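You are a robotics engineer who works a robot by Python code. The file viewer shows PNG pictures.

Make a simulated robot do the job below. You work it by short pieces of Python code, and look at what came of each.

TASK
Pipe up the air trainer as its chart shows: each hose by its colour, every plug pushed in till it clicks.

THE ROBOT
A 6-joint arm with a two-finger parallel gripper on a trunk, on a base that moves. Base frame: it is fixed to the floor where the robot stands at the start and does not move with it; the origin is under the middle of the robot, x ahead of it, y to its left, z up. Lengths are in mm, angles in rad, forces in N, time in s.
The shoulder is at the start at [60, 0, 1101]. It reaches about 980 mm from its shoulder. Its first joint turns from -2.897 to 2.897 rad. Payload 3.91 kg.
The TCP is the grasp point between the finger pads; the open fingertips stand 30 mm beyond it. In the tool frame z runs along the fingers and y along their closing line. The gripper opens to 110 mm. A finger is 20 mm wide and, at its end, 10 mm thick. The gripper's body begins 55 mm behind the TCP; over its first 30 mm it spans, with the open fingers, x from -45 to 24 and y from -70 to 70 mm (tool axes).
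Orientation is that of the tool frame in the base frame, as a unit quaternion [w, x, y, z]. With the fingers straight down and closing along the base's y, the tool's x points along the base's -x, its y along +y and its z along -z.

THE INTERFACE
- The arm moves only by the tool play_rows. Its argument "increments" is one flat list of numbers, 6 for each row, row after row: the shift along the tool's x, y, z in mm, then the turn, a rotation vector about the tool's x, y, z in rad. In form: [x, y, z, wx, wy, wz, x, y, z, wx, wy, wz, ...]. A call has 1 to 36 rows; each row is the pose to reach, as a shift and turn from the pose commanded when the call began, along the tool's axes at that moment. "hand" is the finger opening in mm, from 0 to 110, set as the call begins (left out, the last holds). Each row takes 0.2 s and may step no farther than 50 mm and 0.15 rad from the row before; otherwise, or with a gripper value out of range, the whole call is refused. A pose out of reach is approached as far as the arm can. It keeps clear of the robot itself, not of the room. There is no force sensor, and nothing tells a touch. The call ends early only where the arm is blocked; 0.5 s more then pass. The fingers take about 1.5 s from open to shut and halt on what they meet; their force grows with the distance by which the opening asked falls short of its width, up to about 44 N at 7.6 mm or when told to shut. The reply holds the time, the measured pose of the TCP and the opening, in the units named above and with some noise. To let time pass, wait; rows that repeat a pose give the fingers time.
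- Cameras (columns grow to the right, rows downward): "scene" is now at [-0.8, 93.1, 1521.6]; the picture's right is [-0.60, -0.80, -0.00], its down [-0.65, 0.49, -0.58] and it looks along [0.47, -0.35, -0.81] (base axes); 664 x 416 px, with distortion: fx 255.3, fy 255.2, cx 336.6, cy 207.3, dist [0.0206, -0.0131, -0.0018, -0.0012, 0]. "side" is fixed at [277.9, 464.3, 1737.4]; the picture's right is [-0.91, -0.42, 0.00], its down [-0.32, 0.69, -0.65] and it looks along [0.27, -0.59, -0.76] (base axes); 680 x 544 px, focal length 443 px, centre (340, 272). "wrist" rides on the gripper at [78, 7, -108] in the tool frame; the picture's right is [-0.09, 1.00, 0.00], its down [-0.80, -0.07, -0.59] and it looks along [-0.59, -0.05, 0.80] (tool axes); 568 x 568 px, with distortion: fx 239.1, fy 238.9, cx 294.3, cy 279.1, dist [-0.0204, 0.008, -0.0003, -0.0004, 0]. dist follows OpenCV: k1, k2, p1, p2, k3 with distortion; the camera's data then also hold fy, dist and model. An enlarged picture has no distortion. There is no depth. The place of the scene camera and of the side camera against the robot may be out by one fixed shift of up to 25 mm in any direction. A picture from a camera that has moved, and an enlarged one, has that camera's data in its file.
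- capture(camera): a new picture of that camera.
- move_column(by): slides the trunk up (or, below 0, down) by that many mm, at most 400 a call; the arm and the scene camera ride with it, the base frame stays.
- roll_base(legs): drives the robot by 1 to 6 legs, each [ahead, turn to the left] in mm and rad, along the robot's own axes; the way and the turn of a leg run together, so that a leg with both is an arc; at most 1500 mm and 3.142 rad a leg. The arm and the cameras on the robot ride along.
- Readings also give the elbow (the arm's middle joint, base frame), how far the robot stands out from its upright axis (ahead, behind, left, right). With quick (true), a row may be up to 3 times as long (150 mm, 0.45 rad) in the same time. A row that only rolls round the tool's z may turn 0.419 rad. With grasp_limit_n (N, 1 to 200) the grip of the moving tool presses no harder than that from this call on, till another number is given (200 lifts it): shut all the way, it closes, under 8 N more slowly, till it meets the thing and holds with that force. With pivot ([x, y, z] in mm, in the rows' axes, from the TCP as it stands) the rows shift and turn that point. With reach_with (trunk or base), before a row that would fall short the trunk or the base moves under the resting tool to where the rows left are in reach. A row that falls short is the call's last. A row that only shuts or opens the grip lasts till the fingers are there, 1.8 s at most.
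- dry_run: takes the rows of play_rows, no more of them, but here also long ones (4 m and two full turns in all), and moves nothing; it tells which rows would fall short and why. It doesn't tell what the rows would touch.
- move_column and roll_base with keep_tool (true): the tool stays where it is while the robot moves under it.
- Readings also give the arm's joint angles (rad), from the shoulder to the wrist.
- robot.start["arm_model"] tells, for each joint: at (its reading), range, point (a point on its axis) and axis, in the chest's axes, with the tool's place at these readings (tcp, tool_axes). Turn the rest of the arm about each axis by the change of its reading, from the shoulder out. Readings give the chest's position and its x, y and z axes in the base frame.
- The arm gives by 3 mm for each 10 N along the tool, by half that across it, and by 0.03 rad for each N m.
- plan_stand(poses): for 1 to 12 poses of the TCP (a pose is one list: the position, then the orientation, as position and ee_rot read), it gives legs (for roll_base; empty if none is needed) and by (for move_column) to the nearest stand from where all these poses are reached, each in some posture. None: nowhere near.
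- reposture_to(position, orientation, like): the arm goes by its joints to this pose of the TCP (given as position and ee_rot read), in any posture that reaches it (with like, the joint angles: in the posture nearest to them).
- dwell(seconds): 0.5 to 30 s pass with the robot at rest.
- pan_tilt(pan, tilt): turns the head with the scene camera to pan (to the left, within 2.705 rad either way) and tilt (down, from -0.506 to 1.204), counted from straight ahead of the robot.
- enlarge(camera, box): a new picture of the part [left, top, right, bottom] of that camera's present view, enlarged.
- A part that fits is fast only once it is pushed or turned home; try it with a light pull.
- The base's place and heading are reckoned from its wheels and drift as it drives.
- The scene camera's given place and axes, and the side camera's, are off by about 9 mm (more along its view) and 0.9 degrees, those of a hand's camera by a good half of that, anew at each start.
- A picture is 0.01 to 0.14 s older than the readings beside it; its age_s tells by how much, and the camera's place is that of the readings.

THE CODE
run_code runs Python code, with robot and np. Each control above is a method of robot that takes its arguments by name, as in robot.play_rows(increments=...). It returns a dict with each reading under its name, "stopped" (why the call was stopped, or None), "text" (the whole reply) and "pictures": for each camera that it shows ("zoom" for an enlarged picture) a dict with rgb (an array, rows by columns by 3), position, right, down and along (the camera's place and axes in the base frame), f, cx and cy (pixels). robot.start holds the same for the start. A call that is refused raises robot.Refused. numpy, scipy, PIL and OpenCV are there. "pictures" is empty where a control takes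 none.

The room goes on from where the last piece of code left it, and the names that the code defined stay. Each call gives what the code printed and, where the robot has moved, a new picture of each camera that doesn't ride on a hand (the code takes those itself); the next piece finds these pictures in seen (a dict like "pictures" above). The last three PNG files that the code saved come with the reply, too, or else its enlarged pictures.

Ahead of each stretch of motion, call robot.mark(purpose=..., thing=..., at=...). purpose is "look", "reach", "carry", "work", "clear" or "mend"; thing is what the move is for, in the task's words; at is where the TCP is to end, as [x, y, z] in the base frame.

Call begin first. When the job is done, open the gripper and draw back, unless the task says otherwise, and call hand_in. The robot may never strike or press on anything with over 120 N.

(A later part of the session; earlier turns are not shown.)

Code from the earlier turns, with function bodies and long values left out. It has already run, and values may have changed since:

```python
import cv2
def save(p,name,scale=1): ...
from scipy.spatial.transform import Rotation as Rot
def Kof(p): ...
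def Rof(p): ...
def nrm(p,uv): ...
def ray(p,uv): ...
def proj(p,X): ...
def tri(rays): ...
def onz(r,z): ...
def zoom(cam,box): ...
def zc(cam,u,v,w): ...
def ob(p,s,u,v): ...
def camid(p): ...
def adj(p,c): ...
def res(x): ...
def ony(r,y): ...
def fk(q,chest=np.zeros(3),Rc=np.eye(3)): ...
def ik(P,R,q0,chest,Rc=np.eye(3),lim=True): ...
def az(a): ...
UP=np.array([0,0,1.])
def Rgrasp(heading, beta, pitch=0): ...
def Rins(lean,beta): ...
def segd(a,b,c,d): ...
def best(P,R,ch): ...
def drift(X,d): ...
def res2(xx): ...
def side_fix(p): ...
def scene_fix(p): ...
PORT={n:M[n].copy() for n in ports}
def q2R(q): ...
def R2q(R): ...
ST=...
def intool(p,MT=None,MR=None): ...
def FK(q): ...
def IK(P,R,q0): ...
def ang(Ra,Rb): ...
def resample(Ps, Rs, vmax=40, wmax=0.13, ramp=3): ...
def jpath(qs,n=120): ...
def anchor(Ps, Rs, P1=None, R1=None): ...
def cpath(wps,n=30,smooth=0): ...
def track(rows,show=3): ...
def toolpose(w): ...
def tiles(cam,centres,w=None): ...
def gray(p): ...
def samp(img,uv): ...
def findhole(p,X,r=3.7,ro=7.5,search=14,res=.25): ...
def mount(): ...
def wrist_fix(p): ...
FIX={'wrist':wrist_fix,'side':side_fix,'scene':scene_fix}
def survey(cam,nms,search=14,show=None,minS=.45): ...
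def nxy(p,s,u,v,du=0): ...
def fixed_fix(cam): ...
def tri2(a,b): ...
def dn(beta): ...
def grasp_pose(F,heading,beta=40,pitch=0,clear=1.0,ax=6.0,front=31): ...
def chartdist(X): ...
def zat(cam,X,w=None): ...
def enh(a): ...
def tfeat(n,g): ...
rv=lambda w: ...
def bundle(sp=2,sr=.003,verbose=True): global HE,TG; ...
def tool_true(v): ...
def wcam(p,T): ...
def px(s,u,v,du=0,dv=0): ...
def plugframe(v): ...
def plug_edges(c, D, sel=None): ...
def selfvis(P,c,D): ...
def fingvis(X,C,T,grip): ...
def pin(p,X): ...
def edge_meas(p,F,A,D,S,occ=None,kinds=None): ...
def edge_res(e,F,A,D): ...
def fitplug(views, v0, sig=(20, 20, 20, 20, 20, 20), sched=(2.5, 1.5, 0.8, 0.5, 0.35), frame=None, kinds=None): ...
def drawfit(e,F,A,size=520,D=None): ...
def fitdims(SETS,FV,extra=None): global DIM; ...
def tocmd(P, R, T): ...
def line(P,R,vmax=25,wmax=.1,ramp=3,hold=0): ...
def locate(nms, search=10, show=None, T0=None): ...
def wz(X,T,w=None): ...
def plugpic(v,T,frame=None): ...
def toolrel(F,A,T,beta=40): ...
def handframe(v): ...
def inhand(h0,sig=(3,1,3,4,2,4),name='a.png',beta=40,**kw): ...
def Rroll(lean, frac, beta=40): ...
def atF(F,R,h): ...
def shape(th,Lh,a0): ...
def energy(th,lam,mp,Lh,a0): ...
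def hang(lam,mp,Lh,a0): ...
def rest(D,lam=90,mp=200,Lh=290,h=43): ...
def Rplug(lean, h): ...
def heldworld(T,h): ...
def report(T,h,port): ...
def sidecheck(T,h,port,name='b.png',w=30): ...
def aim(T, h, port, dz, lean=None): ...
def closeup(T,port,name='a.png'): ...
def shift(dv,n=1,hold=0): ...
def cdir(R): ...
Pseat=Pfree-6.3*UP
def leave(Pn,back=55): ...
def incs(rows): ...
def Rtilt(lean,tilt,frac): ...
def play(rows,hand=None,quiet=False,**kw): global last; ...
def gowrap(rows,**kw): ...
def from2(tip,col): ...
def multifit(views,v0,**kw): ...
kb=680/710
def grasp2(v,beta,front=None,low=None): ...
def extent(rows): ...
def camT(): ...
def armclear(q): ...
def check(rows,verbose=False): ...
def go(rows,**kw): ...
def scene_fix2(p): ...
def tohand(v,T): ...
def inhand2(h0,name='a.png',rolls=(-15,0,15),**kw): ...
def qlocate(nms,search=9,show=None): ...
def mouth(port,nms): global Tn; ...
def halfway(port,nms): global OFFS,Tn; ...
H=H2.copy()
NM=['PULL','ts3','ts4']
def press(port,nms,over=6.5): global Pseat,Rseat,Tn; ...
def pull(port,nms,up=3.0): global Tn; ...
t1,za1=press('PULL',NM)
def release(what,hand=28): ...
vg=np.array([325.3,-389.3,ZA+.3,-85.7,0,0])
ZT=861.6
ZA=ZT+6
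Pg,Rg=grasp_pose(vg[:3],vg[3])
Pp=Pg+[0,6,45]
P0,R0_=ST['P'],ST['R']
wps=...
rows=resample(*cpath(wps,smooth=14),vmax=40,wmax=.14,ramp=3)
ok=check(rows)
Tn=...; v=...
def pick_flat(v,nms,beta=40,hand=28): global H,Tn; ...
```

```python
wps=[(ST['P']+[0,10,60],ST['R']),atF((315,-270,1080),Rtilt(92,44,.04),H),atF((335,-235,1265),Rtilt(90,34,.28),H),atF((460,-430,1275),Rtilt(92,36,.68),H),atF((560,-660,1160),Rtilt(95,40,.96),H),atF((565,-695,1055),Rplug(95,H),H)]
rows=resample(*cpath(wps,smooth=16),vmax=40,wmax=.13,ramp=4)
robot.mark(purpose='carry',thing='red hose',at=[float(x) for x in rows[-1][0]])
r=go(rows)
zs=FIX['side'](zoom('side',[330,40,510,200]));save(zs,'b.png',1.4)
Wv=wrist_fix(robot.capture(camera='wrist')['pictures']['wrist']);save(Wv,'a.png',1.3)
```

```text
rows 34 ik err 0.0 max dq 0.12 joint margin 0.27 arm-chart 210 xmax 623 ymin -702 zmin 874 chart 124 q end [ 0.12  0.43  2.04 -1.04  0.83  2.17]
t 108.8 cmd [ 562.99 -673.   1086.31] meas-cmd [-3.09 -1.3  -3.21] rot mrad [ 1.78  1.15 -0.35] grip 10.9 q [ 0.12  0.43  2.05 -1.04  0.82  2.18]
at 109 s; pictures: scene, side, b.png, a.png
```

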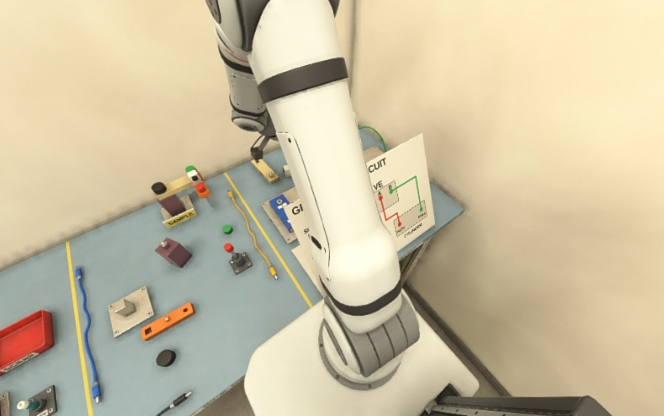

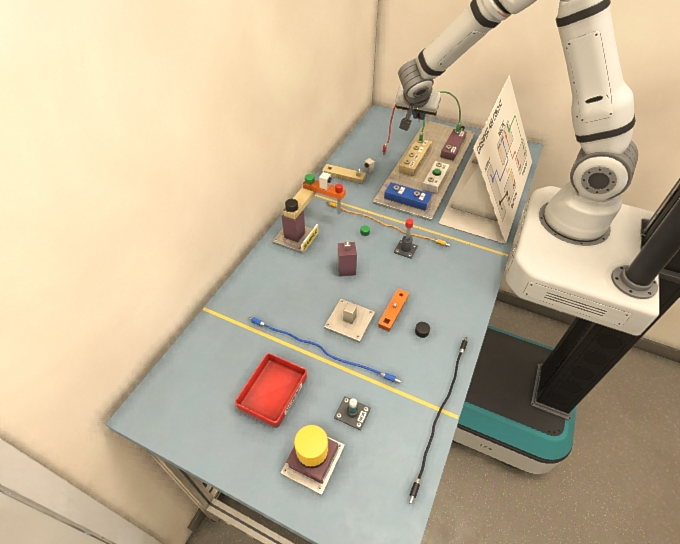

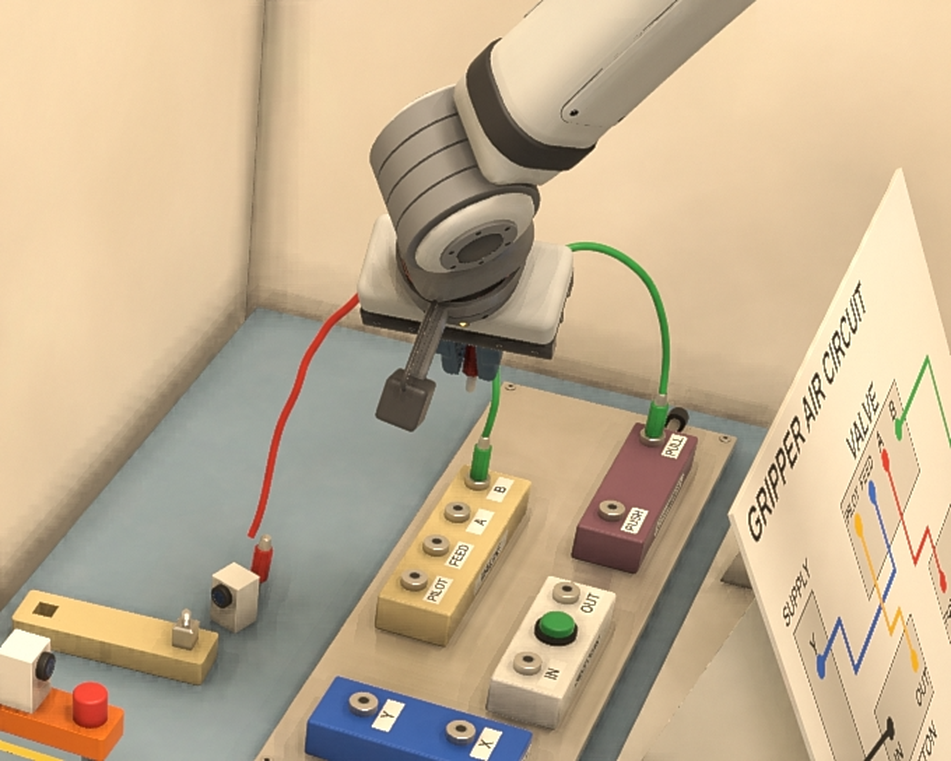

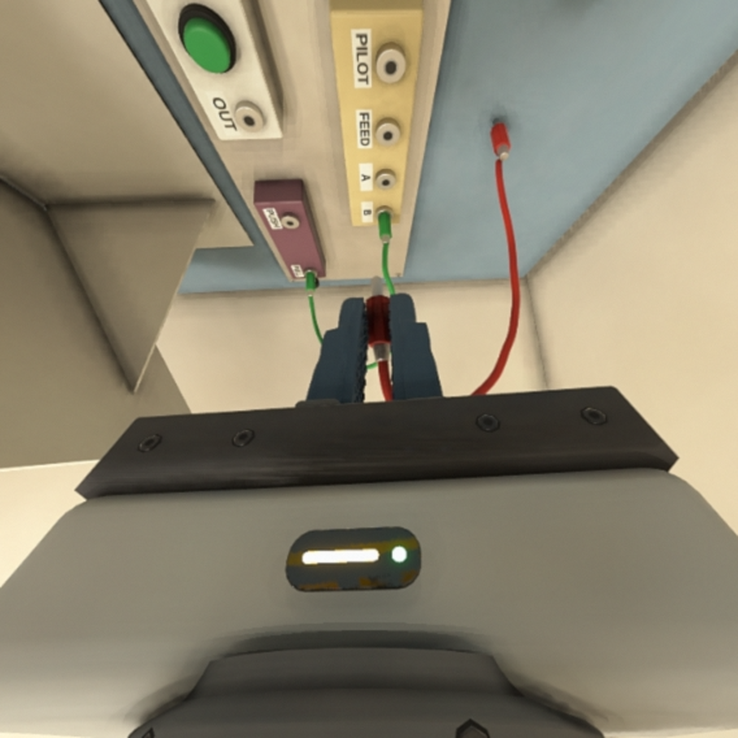

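```python
import time
time.sleep(2)
a=wrist_fix(zc('wrist',385,112,70));b=FIX['side'](zc('side',385,149,30))
save(np.hstack([a['rgb'],cv2.resize(b['rgb'],(710,568))]),'a.png',1.2)
```

```text
at 113 s; pictures: a.png
```

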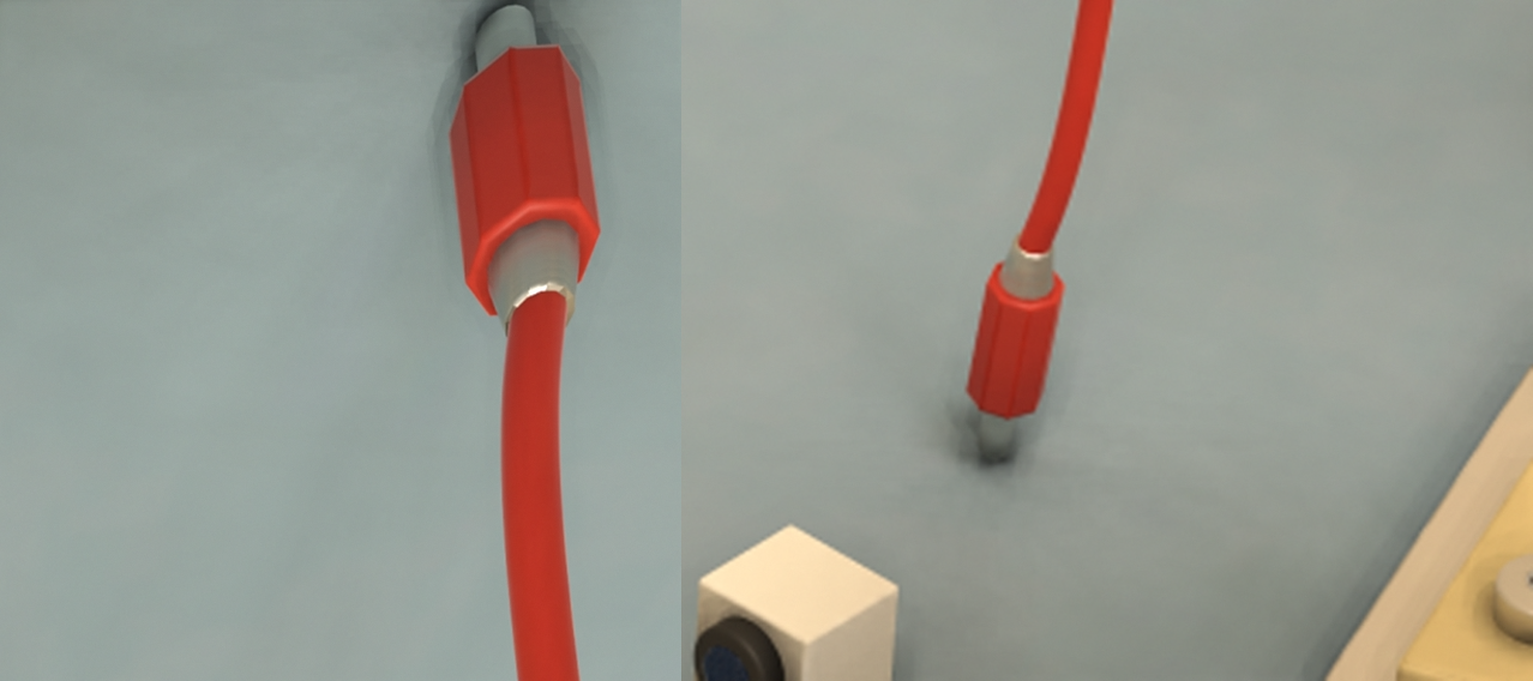

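```python
print(tri([ray(a,px(1.2,505,25)),ray(b,np.array(px(1.2,996,450,681.6))*kb)]),tri([ray(a,px(1.2,540,315)),ray(b,np.array(px(1.2,1036,248,681.6))*kb)]))
print('cube',onz(ray(b,np.array(px(1.2,798,585,681.6))*kb),900))
```

```text
(array([ 692.77, -746.4 ,  861.27]), [0.354031604351397, 0.3540316043512513]) (array([ 688.14, -744.04,  903.46]), [0.6975871705368168, 0.6975871705369979])
cube [ 688.46 -643.87  900.  ]
at 113 s; pictures: none, as the robot has not moved
```

```python
off=np.array([-2.8,-.8,-2.2])
wps=[atF((530,-770,1005),Rplug(95,H),H),atF((490,-820,965),Rplug(93,H),H),atF(PORT['PUSH']+[0,0,12.8+14]-off,Rplug(92,H),H)]
rows=resample(*cpath(wps,smooth=20),vmax=20,wmax=.08,ramp=3)
robot.mark(purpose='carry',thing='red plug to cylinder PUSH',at=[float(x) for x in rows[-1][0]])
r=go(rows);time.sleep(.5)
NM=['PUSH','ts3','ts4'];Tn=qlocate(NM)
H2,_=inhand2(H,rolls=(0,),sig=(1.5,1,1.5,1.5,1,3));report(Tn,H,'PUSH');report(Tn,H2,'PUSH')
zs=FIX['side'](zoom('side',[330,40,510,200]));save(zs,'b.png',1.4)
Wv=robot.capture(camera='wrist')['pictures']['wrist'];save(Wv,'c.png',1.3)
```

```text
rows 12 ik err 0.0 max dq 0.07 joint margin 0.38 arm-chart 98 xmax 621 ymin -830 zmin 936 chart 66 q end [ 0.44  0.64  2.17 -1.62  0.61  2.62]
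t 116.0 cmd [ 483.73 -801.98  965.26] meas-cmd [-2.93 -0.62 -1.86] rot mrad [ 2.42 -0.7   5.96] grip 10.9 q [ 0.44  0.64  2.18 -1.64  0.61  2.63]
locate 2 corr [ 0.89  0.8  -0.99 -0.62 -0.74 -0.39] rms 0.03 true-cmd [-2.7  -0.25 -1.49] [ 1.09 -1.54  4.14] | rej ['ts4']
   [ 3.27 -0.1  38.19 40.78 -0.7  -0.31] 0.23
in tool: front 31.05 side -0.10 low 22.47 | beta 40.78 yaw -0.70
tip - PUSH [ 0.26  0.6  14.67] axis [  0.09   0.06 -57.3 ]
tip - PUSH [ 0.09  0.61 14.72] axis [ -0.41   0.56 -57.3 ]
at 116 s; pictures: scene, side, a.png, b.png, c.png
```

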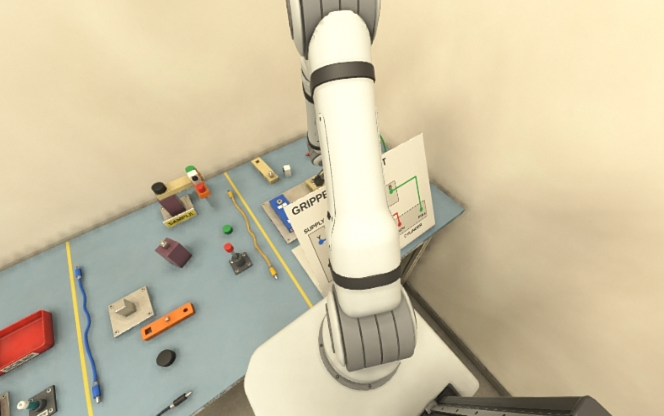

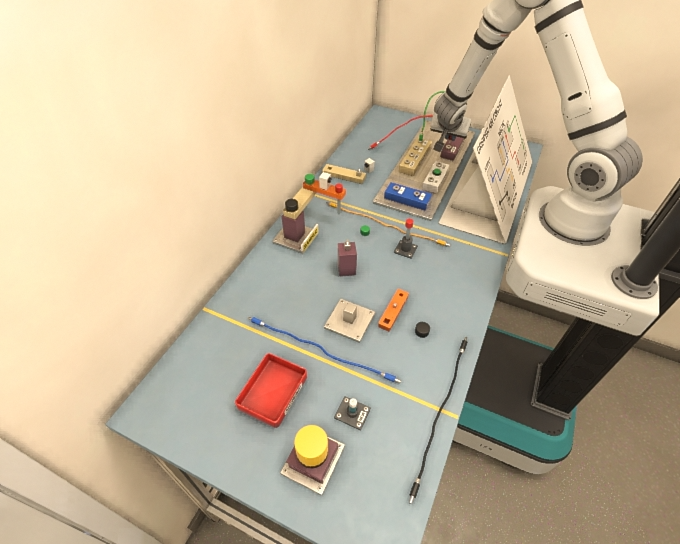

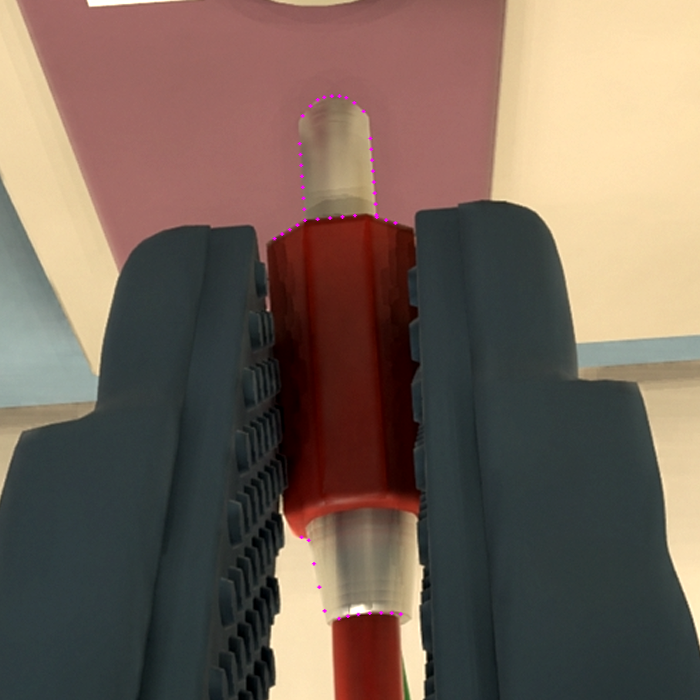

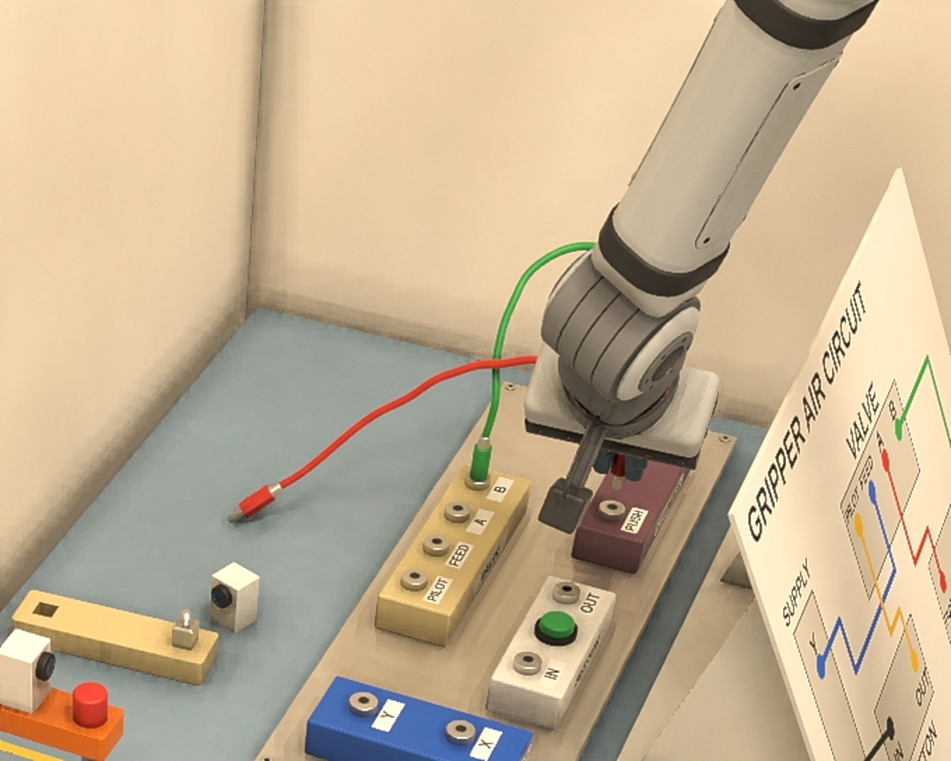

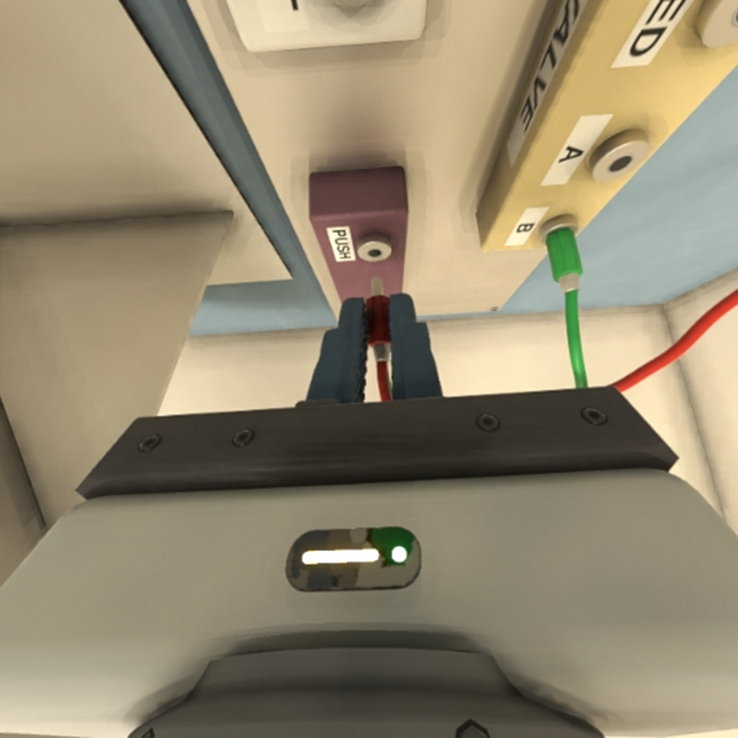

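```python
def insert(port,nms):
    e=mouth(port,nms)
    if np.hypot(*e[:2])>2.5: print('off at the mouth');return False
    e=halfway(port,nms)
    if e[2]>-3.4 or np.hypot(*e[:2])>1.0: print('entry doubtful');return False
    t1,_=press(port,nms)
    if t1[2]>-12.1: print('not home');return False
    t2,_=pull(port,nms)
    print('HOLDS' if t2[2]<-12.0 and abs(t2[2]-t1[2])<.7 else 'CHECK');return True
NM=['PUSH','A','ts3'];Tn=qlocate(NM);H=(H+H2)/2;report(Tn,H,'PUSH')
WHAT='red plug into cylinder PUSH';insert('PUSH',NM)
```

```text
locate 3 corr [ 0.87  0.71 -1.04 -0.6  -0.98 -0.3 ] rms 0.03 true-cmd [-2.71 -0.33 -1.54] [ 1.12 -1.77  4.23] | rej []
tip - PUSH [ 0.17  0.52 14.64] axis [ -0.15   0.31 -57.3 ]
locate 3 corr [ 0.53  0.26 -0.42 -0.28 -1.78  0.99] rms 0.05 true-cmd [-2.64 -0.96 -1.58] [ 1.55 -5.78  3.57] | rej []
tip - PUSH [ 0.23 -0.61  3.96] axis [  0.23   0.03 -57.3 ]
locate 2 corr [ 0.96 -0.45 -0.16 -1.19 -0.69  3.43] rms 0.07 true-cmd [-3.08  0.19  0.11] [-5.6  -5.05  5.97] | rej []
tip - PUSH [-0.41  0.84 -4.64] axis [ -0.04  -0.41 -57.3 ]
locate 2 corr [ 0.72  0.19  0.1   0.66 -0.1   0.34] rms 0.02 true-cmd [-2.96  2.1   4.64] [-12.75  -6.04   4.3 ] | rej []
tip - PUSH [ -0.21   0.39 -12.65] axis [  0.02  -0.82 -57.29]
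press force about 26 N
locate 2 corr [ 0.86  0.24  0.19 -0.6  -0.43  1.15] rms 0.03 true-cmd [-3.31 -0.94 -4.37] [-0.84 -3.99  6.39] | rej []
tip - PUSH [ -0.72   0.86 -12.44] axis [ -0.1   -0.14 -57.3 ]
pull force about 12 N
HOLDS
at 121 s; pictures: scene, side, a.png, b.png, c.png
```

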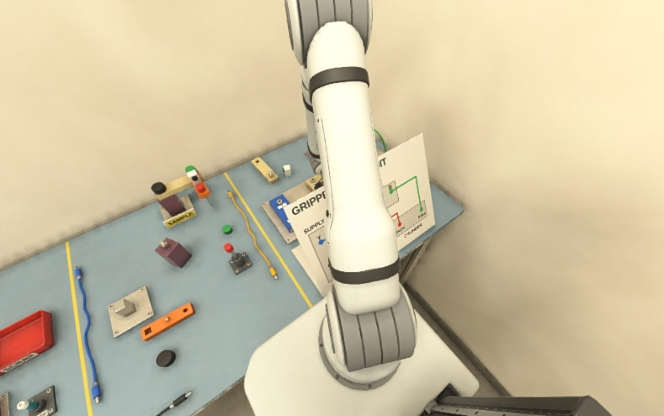

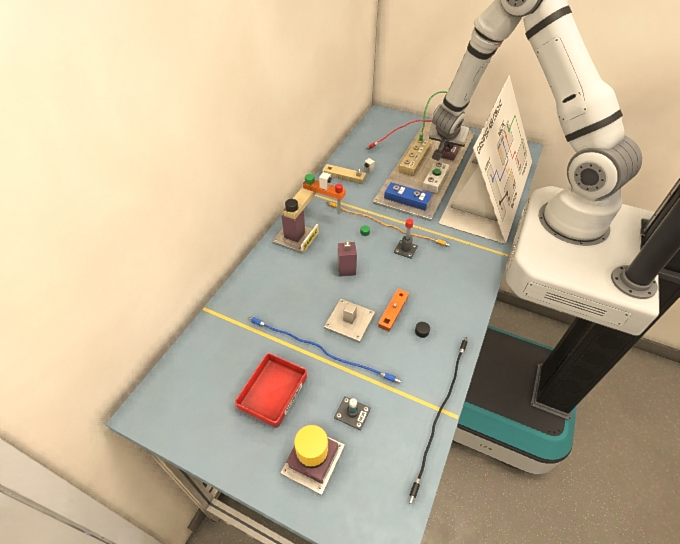

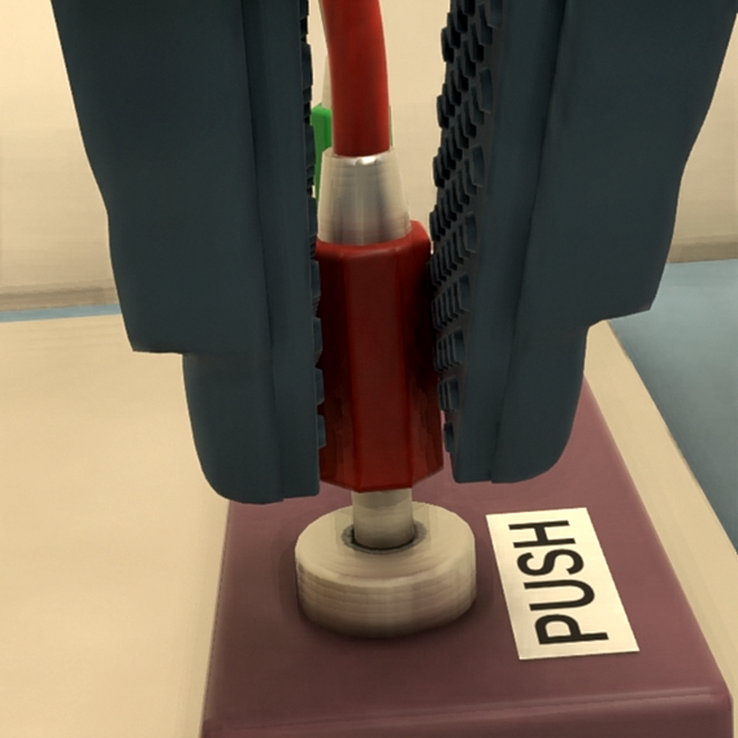

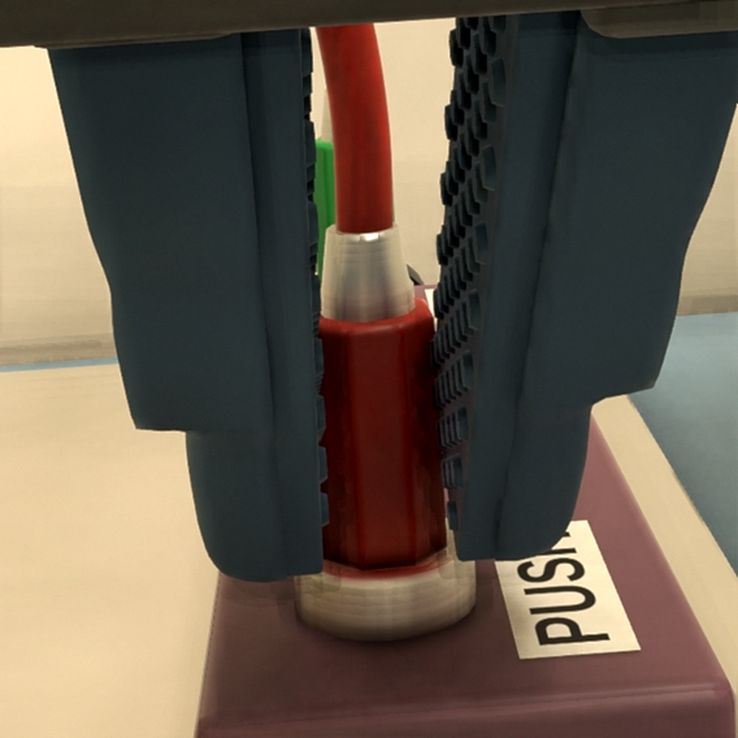

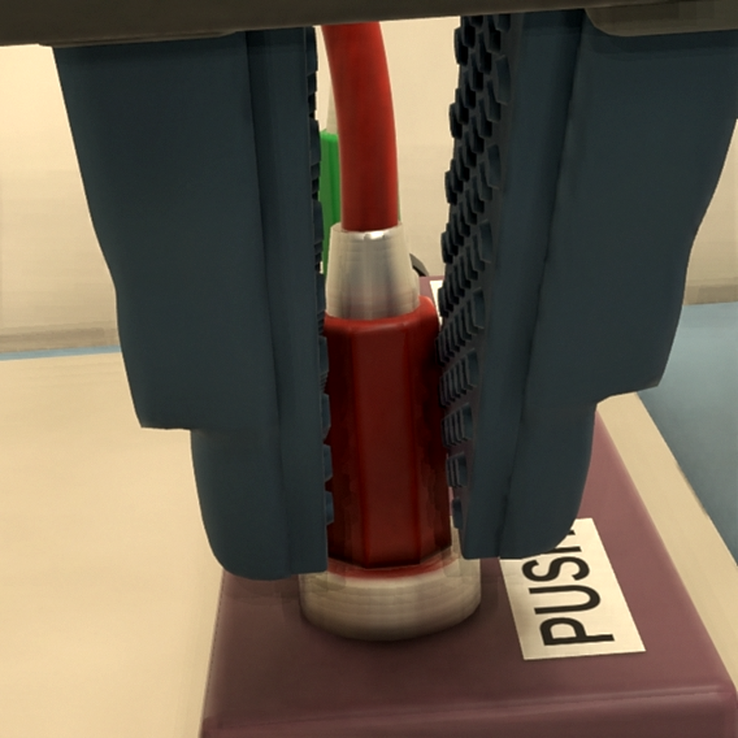

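```python
b=FIX['side'](zc('side',372,146,25));X=onz(ray(b,(340,272)),875);print(X)
c=FIX['scene'](zat('scene',X,30))
save(np.hstack([b['rgb'],cv2.resize(c['rgb'],(870,544))]),'a.png',1)
```

```text
[ 727.08 -762.18  875.  ]
at 121 s; pictures: a.png
```

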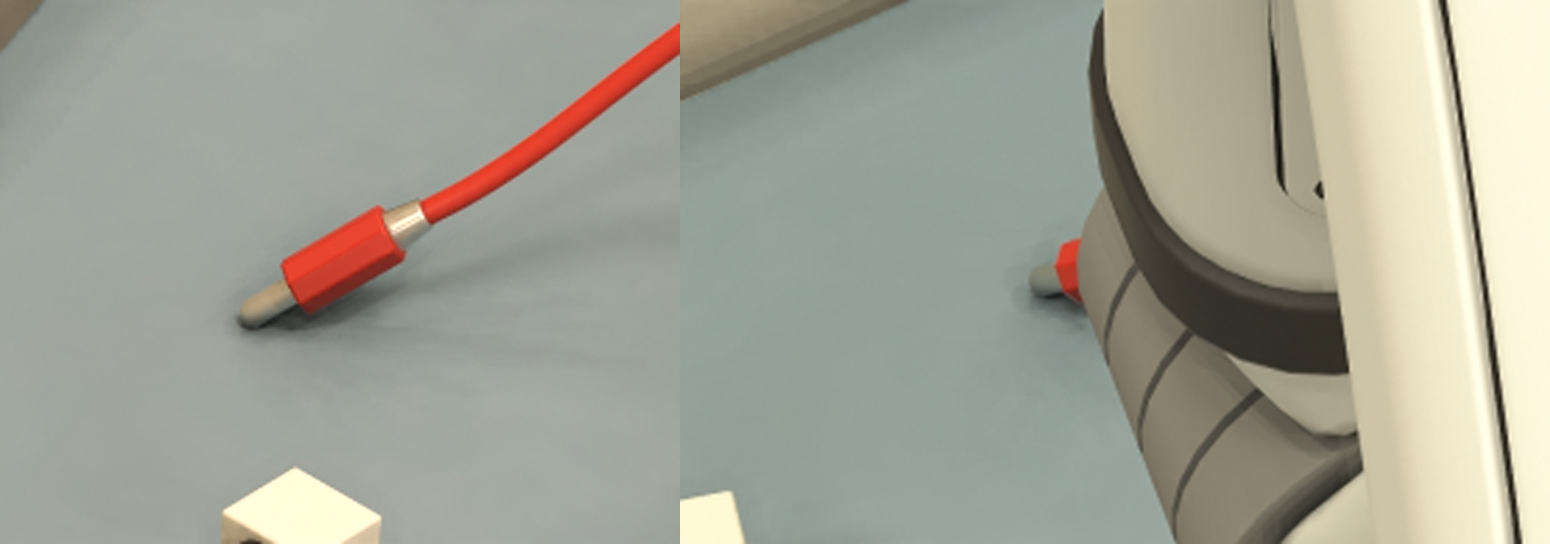

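```python
def side_plug(b,tipuv,coluv):
    t=onz(ray(b,tipuv),ZT+1.7);o,d=ray(b,coluv);s=(t-o)@d;h2=44.7**2-np.sum((o+d*s-t)**2);out=[]
    for sg in(-1,1):
        v0=from2(t,o+d*(s+sg*np.sqrt(max(h2,0))));v,sd,E,m=multifit([(b,None)],v0,sig=(5,5,.5,6,6,15),sched=(1.5,.8,.5));print(v0,'->',v,'%.2f'%m);out.append((m,v,E))
    m,v,E=min(out,key=lambda t:t[0]);save(drawfit(E[0],*plugframe(v)),'a.png');return v
vg=side_plug(b,(242,320),(427,211))
```

```text
length 45.0
[ 736.42 -760.46  869.27   38.76   27.45    0.  ] -> [ 736.45 -760.89  869.41   28.7    32.9    24.09] 0.23
length 45.0
[ 736.42 -760.46  869.27   38.76   27.45    0.  ] -> [ 736.45 -760.89  869.41   28.7    32.9    24.09] 0.23
at 121 s; pictures: a.png
```

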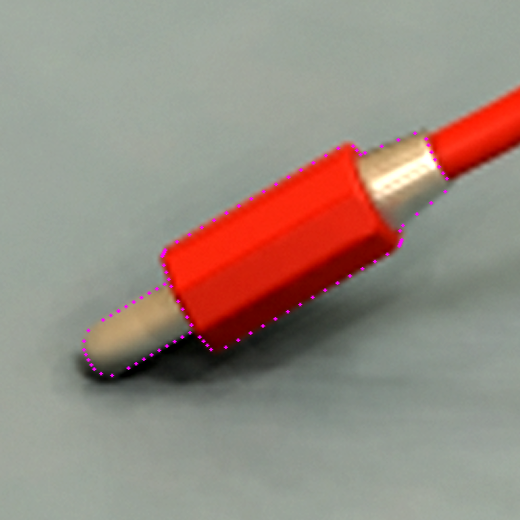

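```python
def mid(Ra,Rb,a): return rv(Rot.from_matrix(Rb@Ra.T).as_rotvec()*a)@Ra
Pg,Rg=grasp2(vg,40);Pp=Pg-Rg[:,2]*20+[0,0,28]-off
P0=ST['P'];ST['P']=Pseat
wps=[(Pseat-Rseat[:,2]*55+[0,6,0],Rseat),(np.array([560,-735,1040.]),mid(Rseat,Rg,.35)),(np.array([690,-765,1020.]),mid(Rseat,Rg,.9)),(Pp,Rg)]
rows=resample(*cpath(wps,smooth=14),vmax=32,wmax=.12,ramp=3);ok=check(rows,True);ST['P']=P0
def hoverfit(vg,nms,hand=28,side=True,name='a.png'):
    global Tn
    Tn=qlocate(nms) if nms else camT()
    views=[(plugpic(vg,Tn),(Tn,hand))];best=None
    for dh,dp in((0,0),(8,0),(-8,0),(0,-8)):
        v0=np.array(vg)+[0,0,0,dh,dp,0];o=fitplug(views,v0,sig=(8,8,4,10,10,15),sched=(5,3,1.5,.8,.5,.35))
        if best is None or o[3]<best[3]: best=o
    o=multifit(views,best[0],sig=(8,8,4,10,10,15),sched=(1,.5,.35));v,sd,E,m=o
    print(v,sd,'%.2f'%m,'tip z %.1f'%((v[:3]+12.8*plugframe(v)[1][:,0])[2]-ZT));save(drawfit(E[0],*plugframe(v),600),name);return v
if ok:
    release('red plug in cylinder PUSH')
    robot.mark(purpose='reach',thing='second red plug',at=[float(x) for x in Pg])
    r=gowrap(rows);v=hoverfit(vg,[]);save(zoom('side',[330,40,510,200]),'b.png',1.4)
```

```text
beta 40 front 30.5 low 17.9 clearance 7.8
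0 [ 483. -794.  945.] [ 0.42  0.69  2.17 -1.68  0.63  2.71] [231.  92.  98.]
2 [ 491. -762.  982.] [ 0.35  0.59  2.18 -1.44  0.62  2.57] [244. 113. 116.]
4 [ 526. -746. 1014.] [ 0.34  0.53  2.06 -0.99  0.61  2.28] [251. 165. 168.]
6 [ 562. -742. 1029.] [ 0.36  0.54  1.92 -0.63  0.64  2.09] [250. 204. 209.]
8 [ 598. -745. 1033.] [ 0.39  0.6   1.77 -0.34  0.68  1.98] [244. 228. 236.]
10 [ 635. -752. 1028.] [ 0.43  0.67  1.63 -0.09  0.72  1.92] [234. 238. 250.]
12 [ 673. -761. 1017.] [0.47 0.76 1.49 0.13 0.76 1.9 ] [220. 236. 252.]
14 [ 708. -768.  978.] [0.49 0.89 1.37 0.32 0.75 1.89] [196. 216. 235.]
16 [ 720. -771.  950.] [0.5  0.96 1.33 0.38 0.73 1.88] [182. 201. 223.]
16 [ 720. -771.  950.] [0.5  0.96 1.33 0.38 0.73 1.88] [182. 201. 223.]
rows 17 ik err 0.0 max dq 0.23 joint margin 0.29 arm-chart 92 xmax 790 ymin -851 zmin 916 chart 66 q end [0.5  0.96 1.33 0.38 0.73 1.88]
t 125.4 cmd [ 720.18 -770.53  950.35] meas-cmd [-3.98 -0.67 -2.55] rot mrad [-1.64 -0.31 -0.34] grip 28.1 q [0.5  0.95 1.34 0.38 0.72 1.87]
[ 737.03 -761.41  871.34   27.48   33.04  -22.94] [0.05 0.02 0.55 0.1  0.38 2.  ] 0.39 tip z 2.8
at 125 s; pictures: scene, side, a.png, b.png
```

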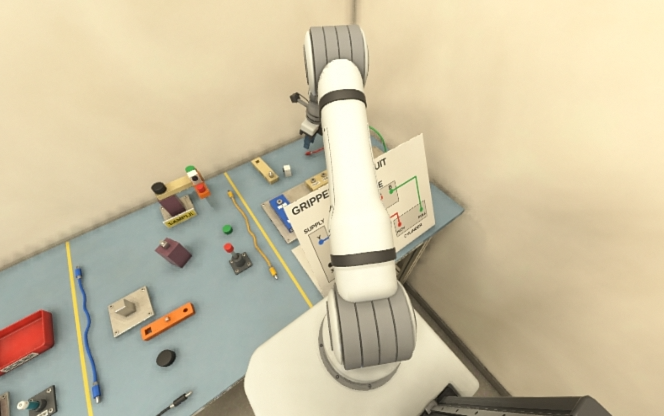

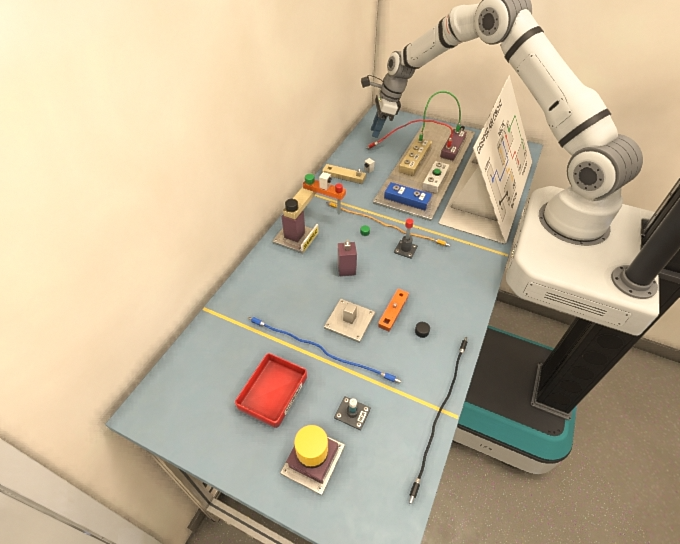

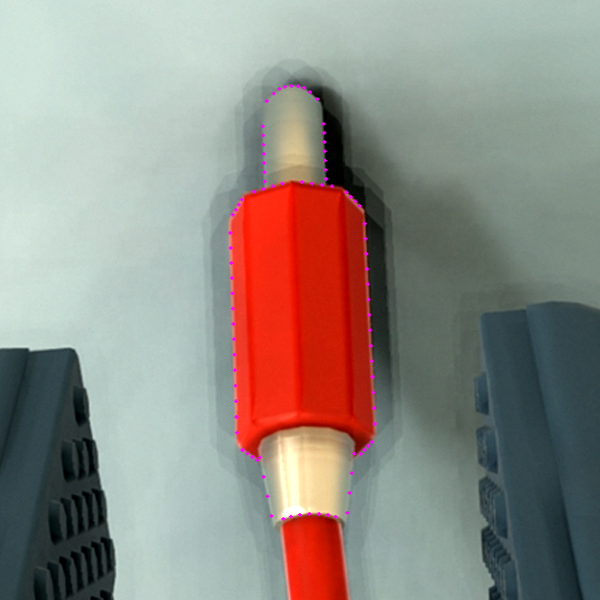

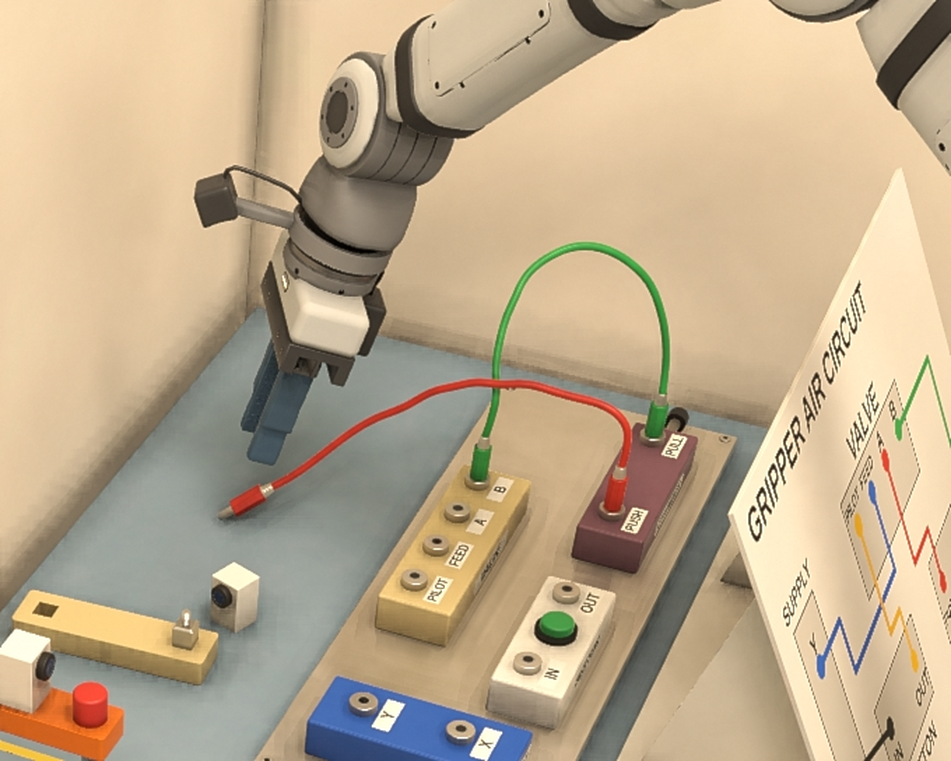

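```python
def pick_tilted(v,beta=40,hand=28):
    global Tn,H
    Pg,Rg=grasp2(v,beta,front=max(dn(beta)[0]@[10,0,30]+1.5,31.3))
    if go(line(*tocmd(Pg,Rg,Tn),vmax=14)) is None: return
    Tn=camT();views=[(plugpic(v,Tn),(Tn,hand))]
    v2,sd,E,m=fitplug(views,v,sig=(5,5,5,5,8,8),sched=(4,2.5,1.5,.8,.5,.35));print(v2,'%.2f'%m);save(drawfit(E[0],*plugframe(v2),500),'b.png')
    h0=tohand(v2,Tn);d,n=dn(h0[3]);fr=h0[:3]@d-d@[10,0,30];dep=n@[-10,0,30]-h0[:3]@n;print('in hand',h0,'front beyond lead %.1f, axis above corner %.1f'%(fr,dep))
    if m>.7 or not(0<fr<5 and 5<dep<13 and abs(h0[1])<3 and abs(h0[4])<5): print('CHECK');return v2
    play([(ST['P']+ST['R'][:,1]*h0[1],ST['R'])]*2,hand=0);h0[1]=0;h0[4]=0
    H,_=inhand2(h0,rolls=(h0[5],0),sig=(2,1,2,2,2,8));return v2
v2=pick_tilted(v)
```

```text
beta 40 front 31.3 low 17.9 clearance 10.2
rows 6 ik err 0.0 max dq 0.02 joint margin 1.03 arm-chart 161 xmax 795 ymin -850 zmin 872 chart 259 q end [0.49 1.03 1.32 0.41 0.66 1.87]
t 126.9 cmd [ 724.8  -767.54  903.62] meas-cmd [-3.1  -1.96 -1.82] rot mrad [-1.58  1.11  3.13] grip 28.1 q [0.49 1.04 1.32 0.41 0.66 1.87]
[ 735.65 -760.76  870.61   27.44   33.25  -20.99] 0.50
in hand [  6.67   0.54  35.01  39.84   0.11 -20.82] front beyond lead 1.7, axis above corner 9.6
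t 127.8 cmd [ 725.05 -768.02  903.62] meas-cmd [-2.85 -1.58 -1.32] rot mrad [ 1.57 -2.2   1.36] grip 11.5 q [0.49 1.04 1.32 0.41 0.66 1.87]
   [  6.28   0.12  35.2   39.93   0.16 -23.77] 0.20
   [ 6.24  0.12 35.27 40.01  0.17 -4.66] 0.19
in tool: front 31.03 side 0.12 low 17.89 | beta 40.01 yaw 0.17
at 128 s; pictures: scene, side, b.png, a.png
```

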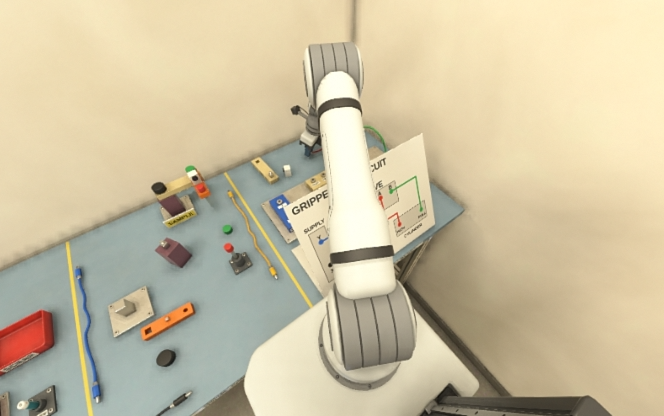

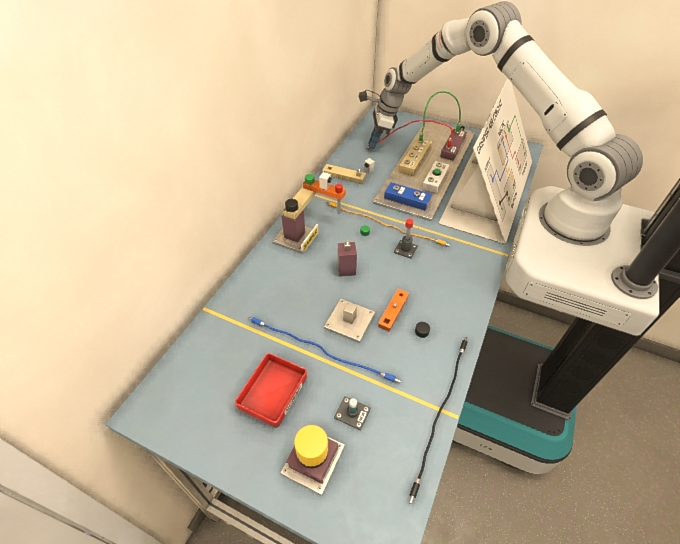

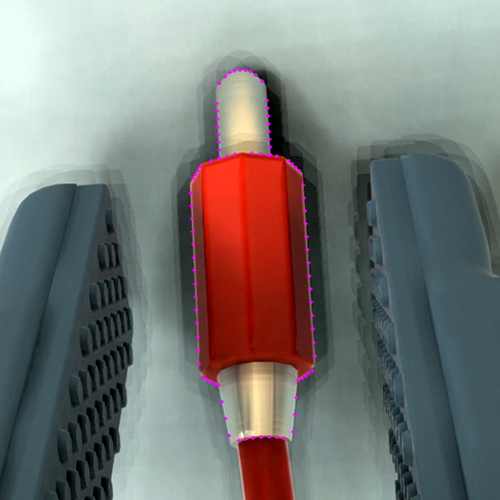

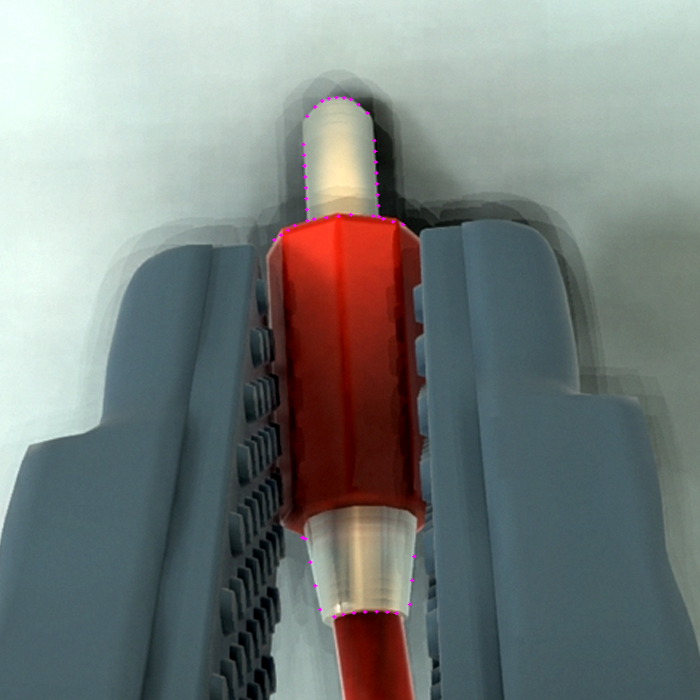

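```python
H[5]=-22;Ra=ST['R'];Rb=Rplug(48,H)
wps=[(ST['P']+[-14,-4,50],mid(Ra,Rb,.08)),atF((660,-768,965),mid(Ra,Rb,.6),H),atF((592,-776,962),mid(Ra,Rb,.97),H),atF(PORT['A']+[0,0,12.8+14]-off,Rb,H)]
rows=resample(*cpath(wps,smooth=16),vmax=24,wmax=.11,ramp=3)
robot.mark(purpose='carry',thing='red plug to valve A',at=[float(x) for x in rows[-1][0]])
r=go(rows);time.sleep(.3)
NM=['A','FEED','PILOT','OUT','ts3'];Tn=qlocate(NM)
H2,_=inhand2(H,rolls=(-22,),sig=(1.5,1,1.5,1.5,1,3));report(Tn,H,'A');report(Tn,H2,'A')
sidecheck(Tn,H2,'A')
Wv=robot.capture(camera='wrist')['pictures']['wrist'];save(Wv,'c.png',1.3)
```

```text
rows 14 ik err 0.0 max dq 0.13 joint margin 0.57 arm-chart 165 xmax 794 ymin -848 zmin 879 chart 213 q end [ 0.29  0.91  1.5  -0.68  1.17  2.43]
t 131.2 cmd [ 592.75 -763.4   964.98] meas-cmd [-4.45 -0.1  -3.28] rot mrad [ 0.45 -7.41 -0.93] grip 11.5 q [ 0.3   0.92  1.51 -0.68  1.16  2.44]
locate 5 corr [ 0.6   0.15 -0.61 -0.84  0.38  0.97] rms 0.29 true-cmd [-3.12  0.05 -2.06] [-0.62 -4.86 -0.75] | rej []
   [  6.27   0.07  35.36  40.38   0.04 -23.67] 0.23
in tool: front 31.00 side 0.07 low 18.13 | beta 40.38 yaw 0.04
tip - A [-0.12  0.83 14.07] axis [  0.28  -0.04 -57.3 ]
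tip - A [-0.14  0.92 13.99] axis [  0.43   0.33 -57.3 ]
at 132 s; pictures: scene, side, a.png, b.png, c.png
```

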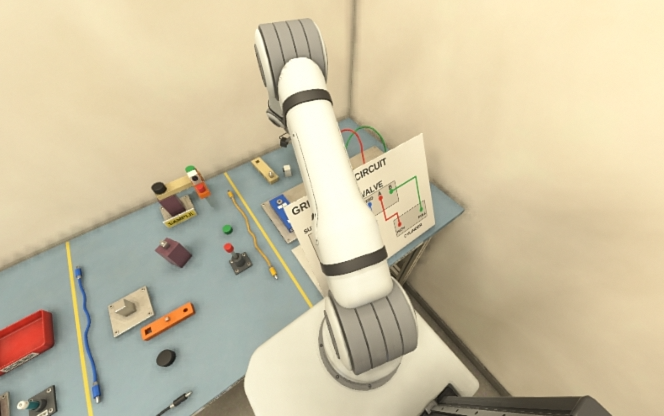

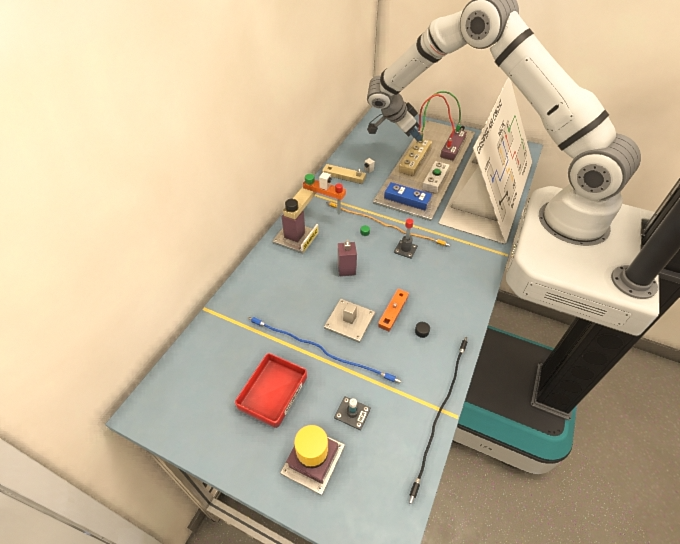

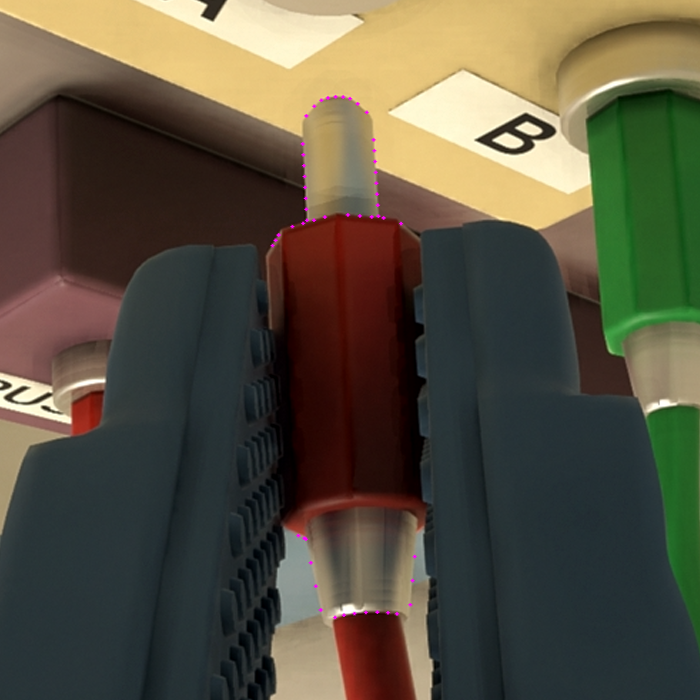

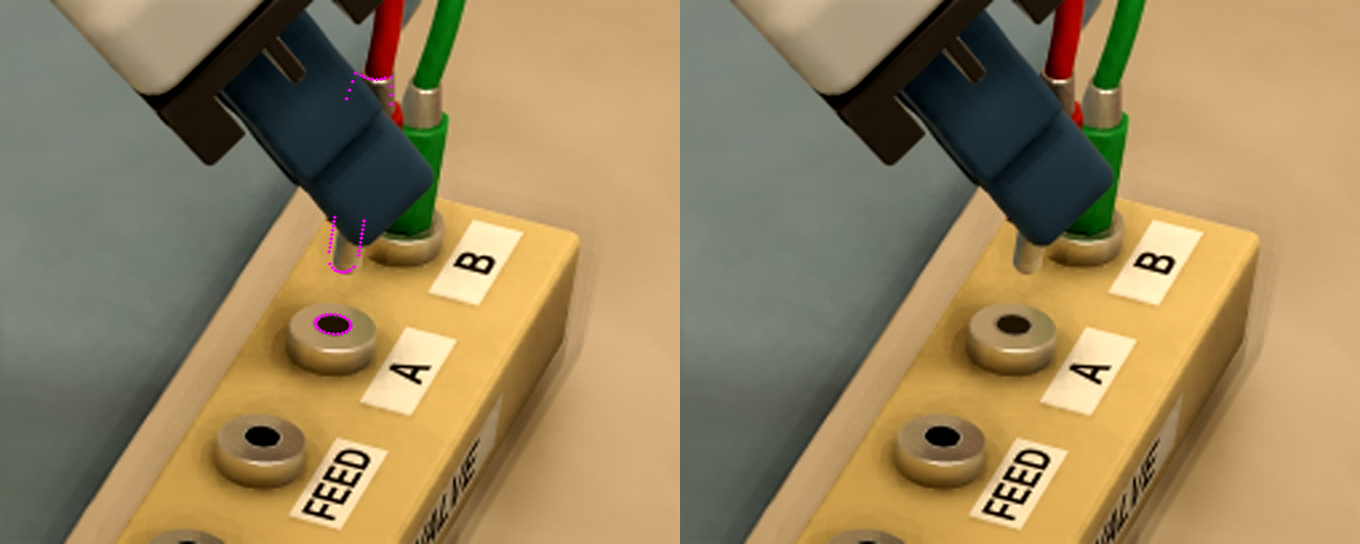

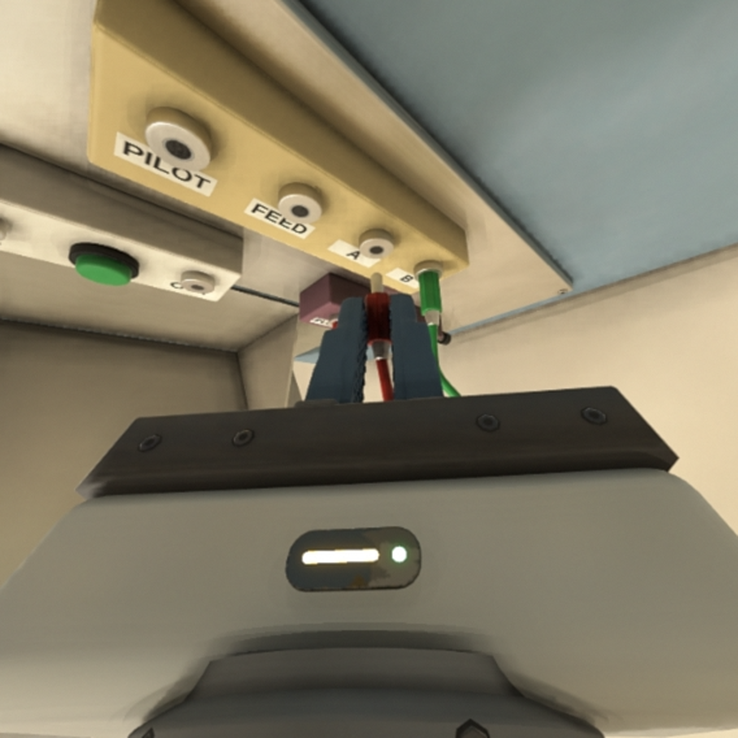

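```python
H=(H+H2)/2;H[:3]+=.5*dn(H[3])[1]
WHAT='red plug into valve A';insert('A',NM)
```

```text
locate 5 corr [ 0.85  0.19  0.28 -2.08  0.14  0.2 ] rms 0.21 true-cmd [-2.77  0.17 -1.77] [ 0.3   3.13 -0.42] | rej []
tip - A [0.   0.16 4.37] axis [ -0.46   0.05 -57.3 ]
locate 4 corr [ 0.95 -0.62 -0.63 -1.03 -0.81  0.53] rms 0.13 true-cmd [-2.43  0.3   0.81] [-3.66  4.23 -1.3 ] | rej []
tip - A [ 0.28 -0.03 -3.85] axis [ -0.06  -0.23 -57.3 ]
locate 4 corr [ 1.2  -0.39 -0.66 -1.13  2.01  2.11] rms 0.14 true-cmd [-1.2   1.8   4.72] [-2.74  1.98 -1.11] | rej []
tip - A [  0.26  -0.   -12.69] axis [  0.07  -0.17 -57.3 ]
press force about 27 N
locate 4 corr [ 0.94 -0.59  1.05 -0.64  0.4  -0.34] rms 0.05 true-cmd [-3.23 -0.62 -4.62] [ 3.47  0.17 -1.37] | rej []
tip - A [  0.28   0.06 -12.63] axis [  0.17   0.18 -57.3 ]
pull force about 12 N
HOLDS
at 136 s; pictures: scene, side, a.png, b.png, c.png
```

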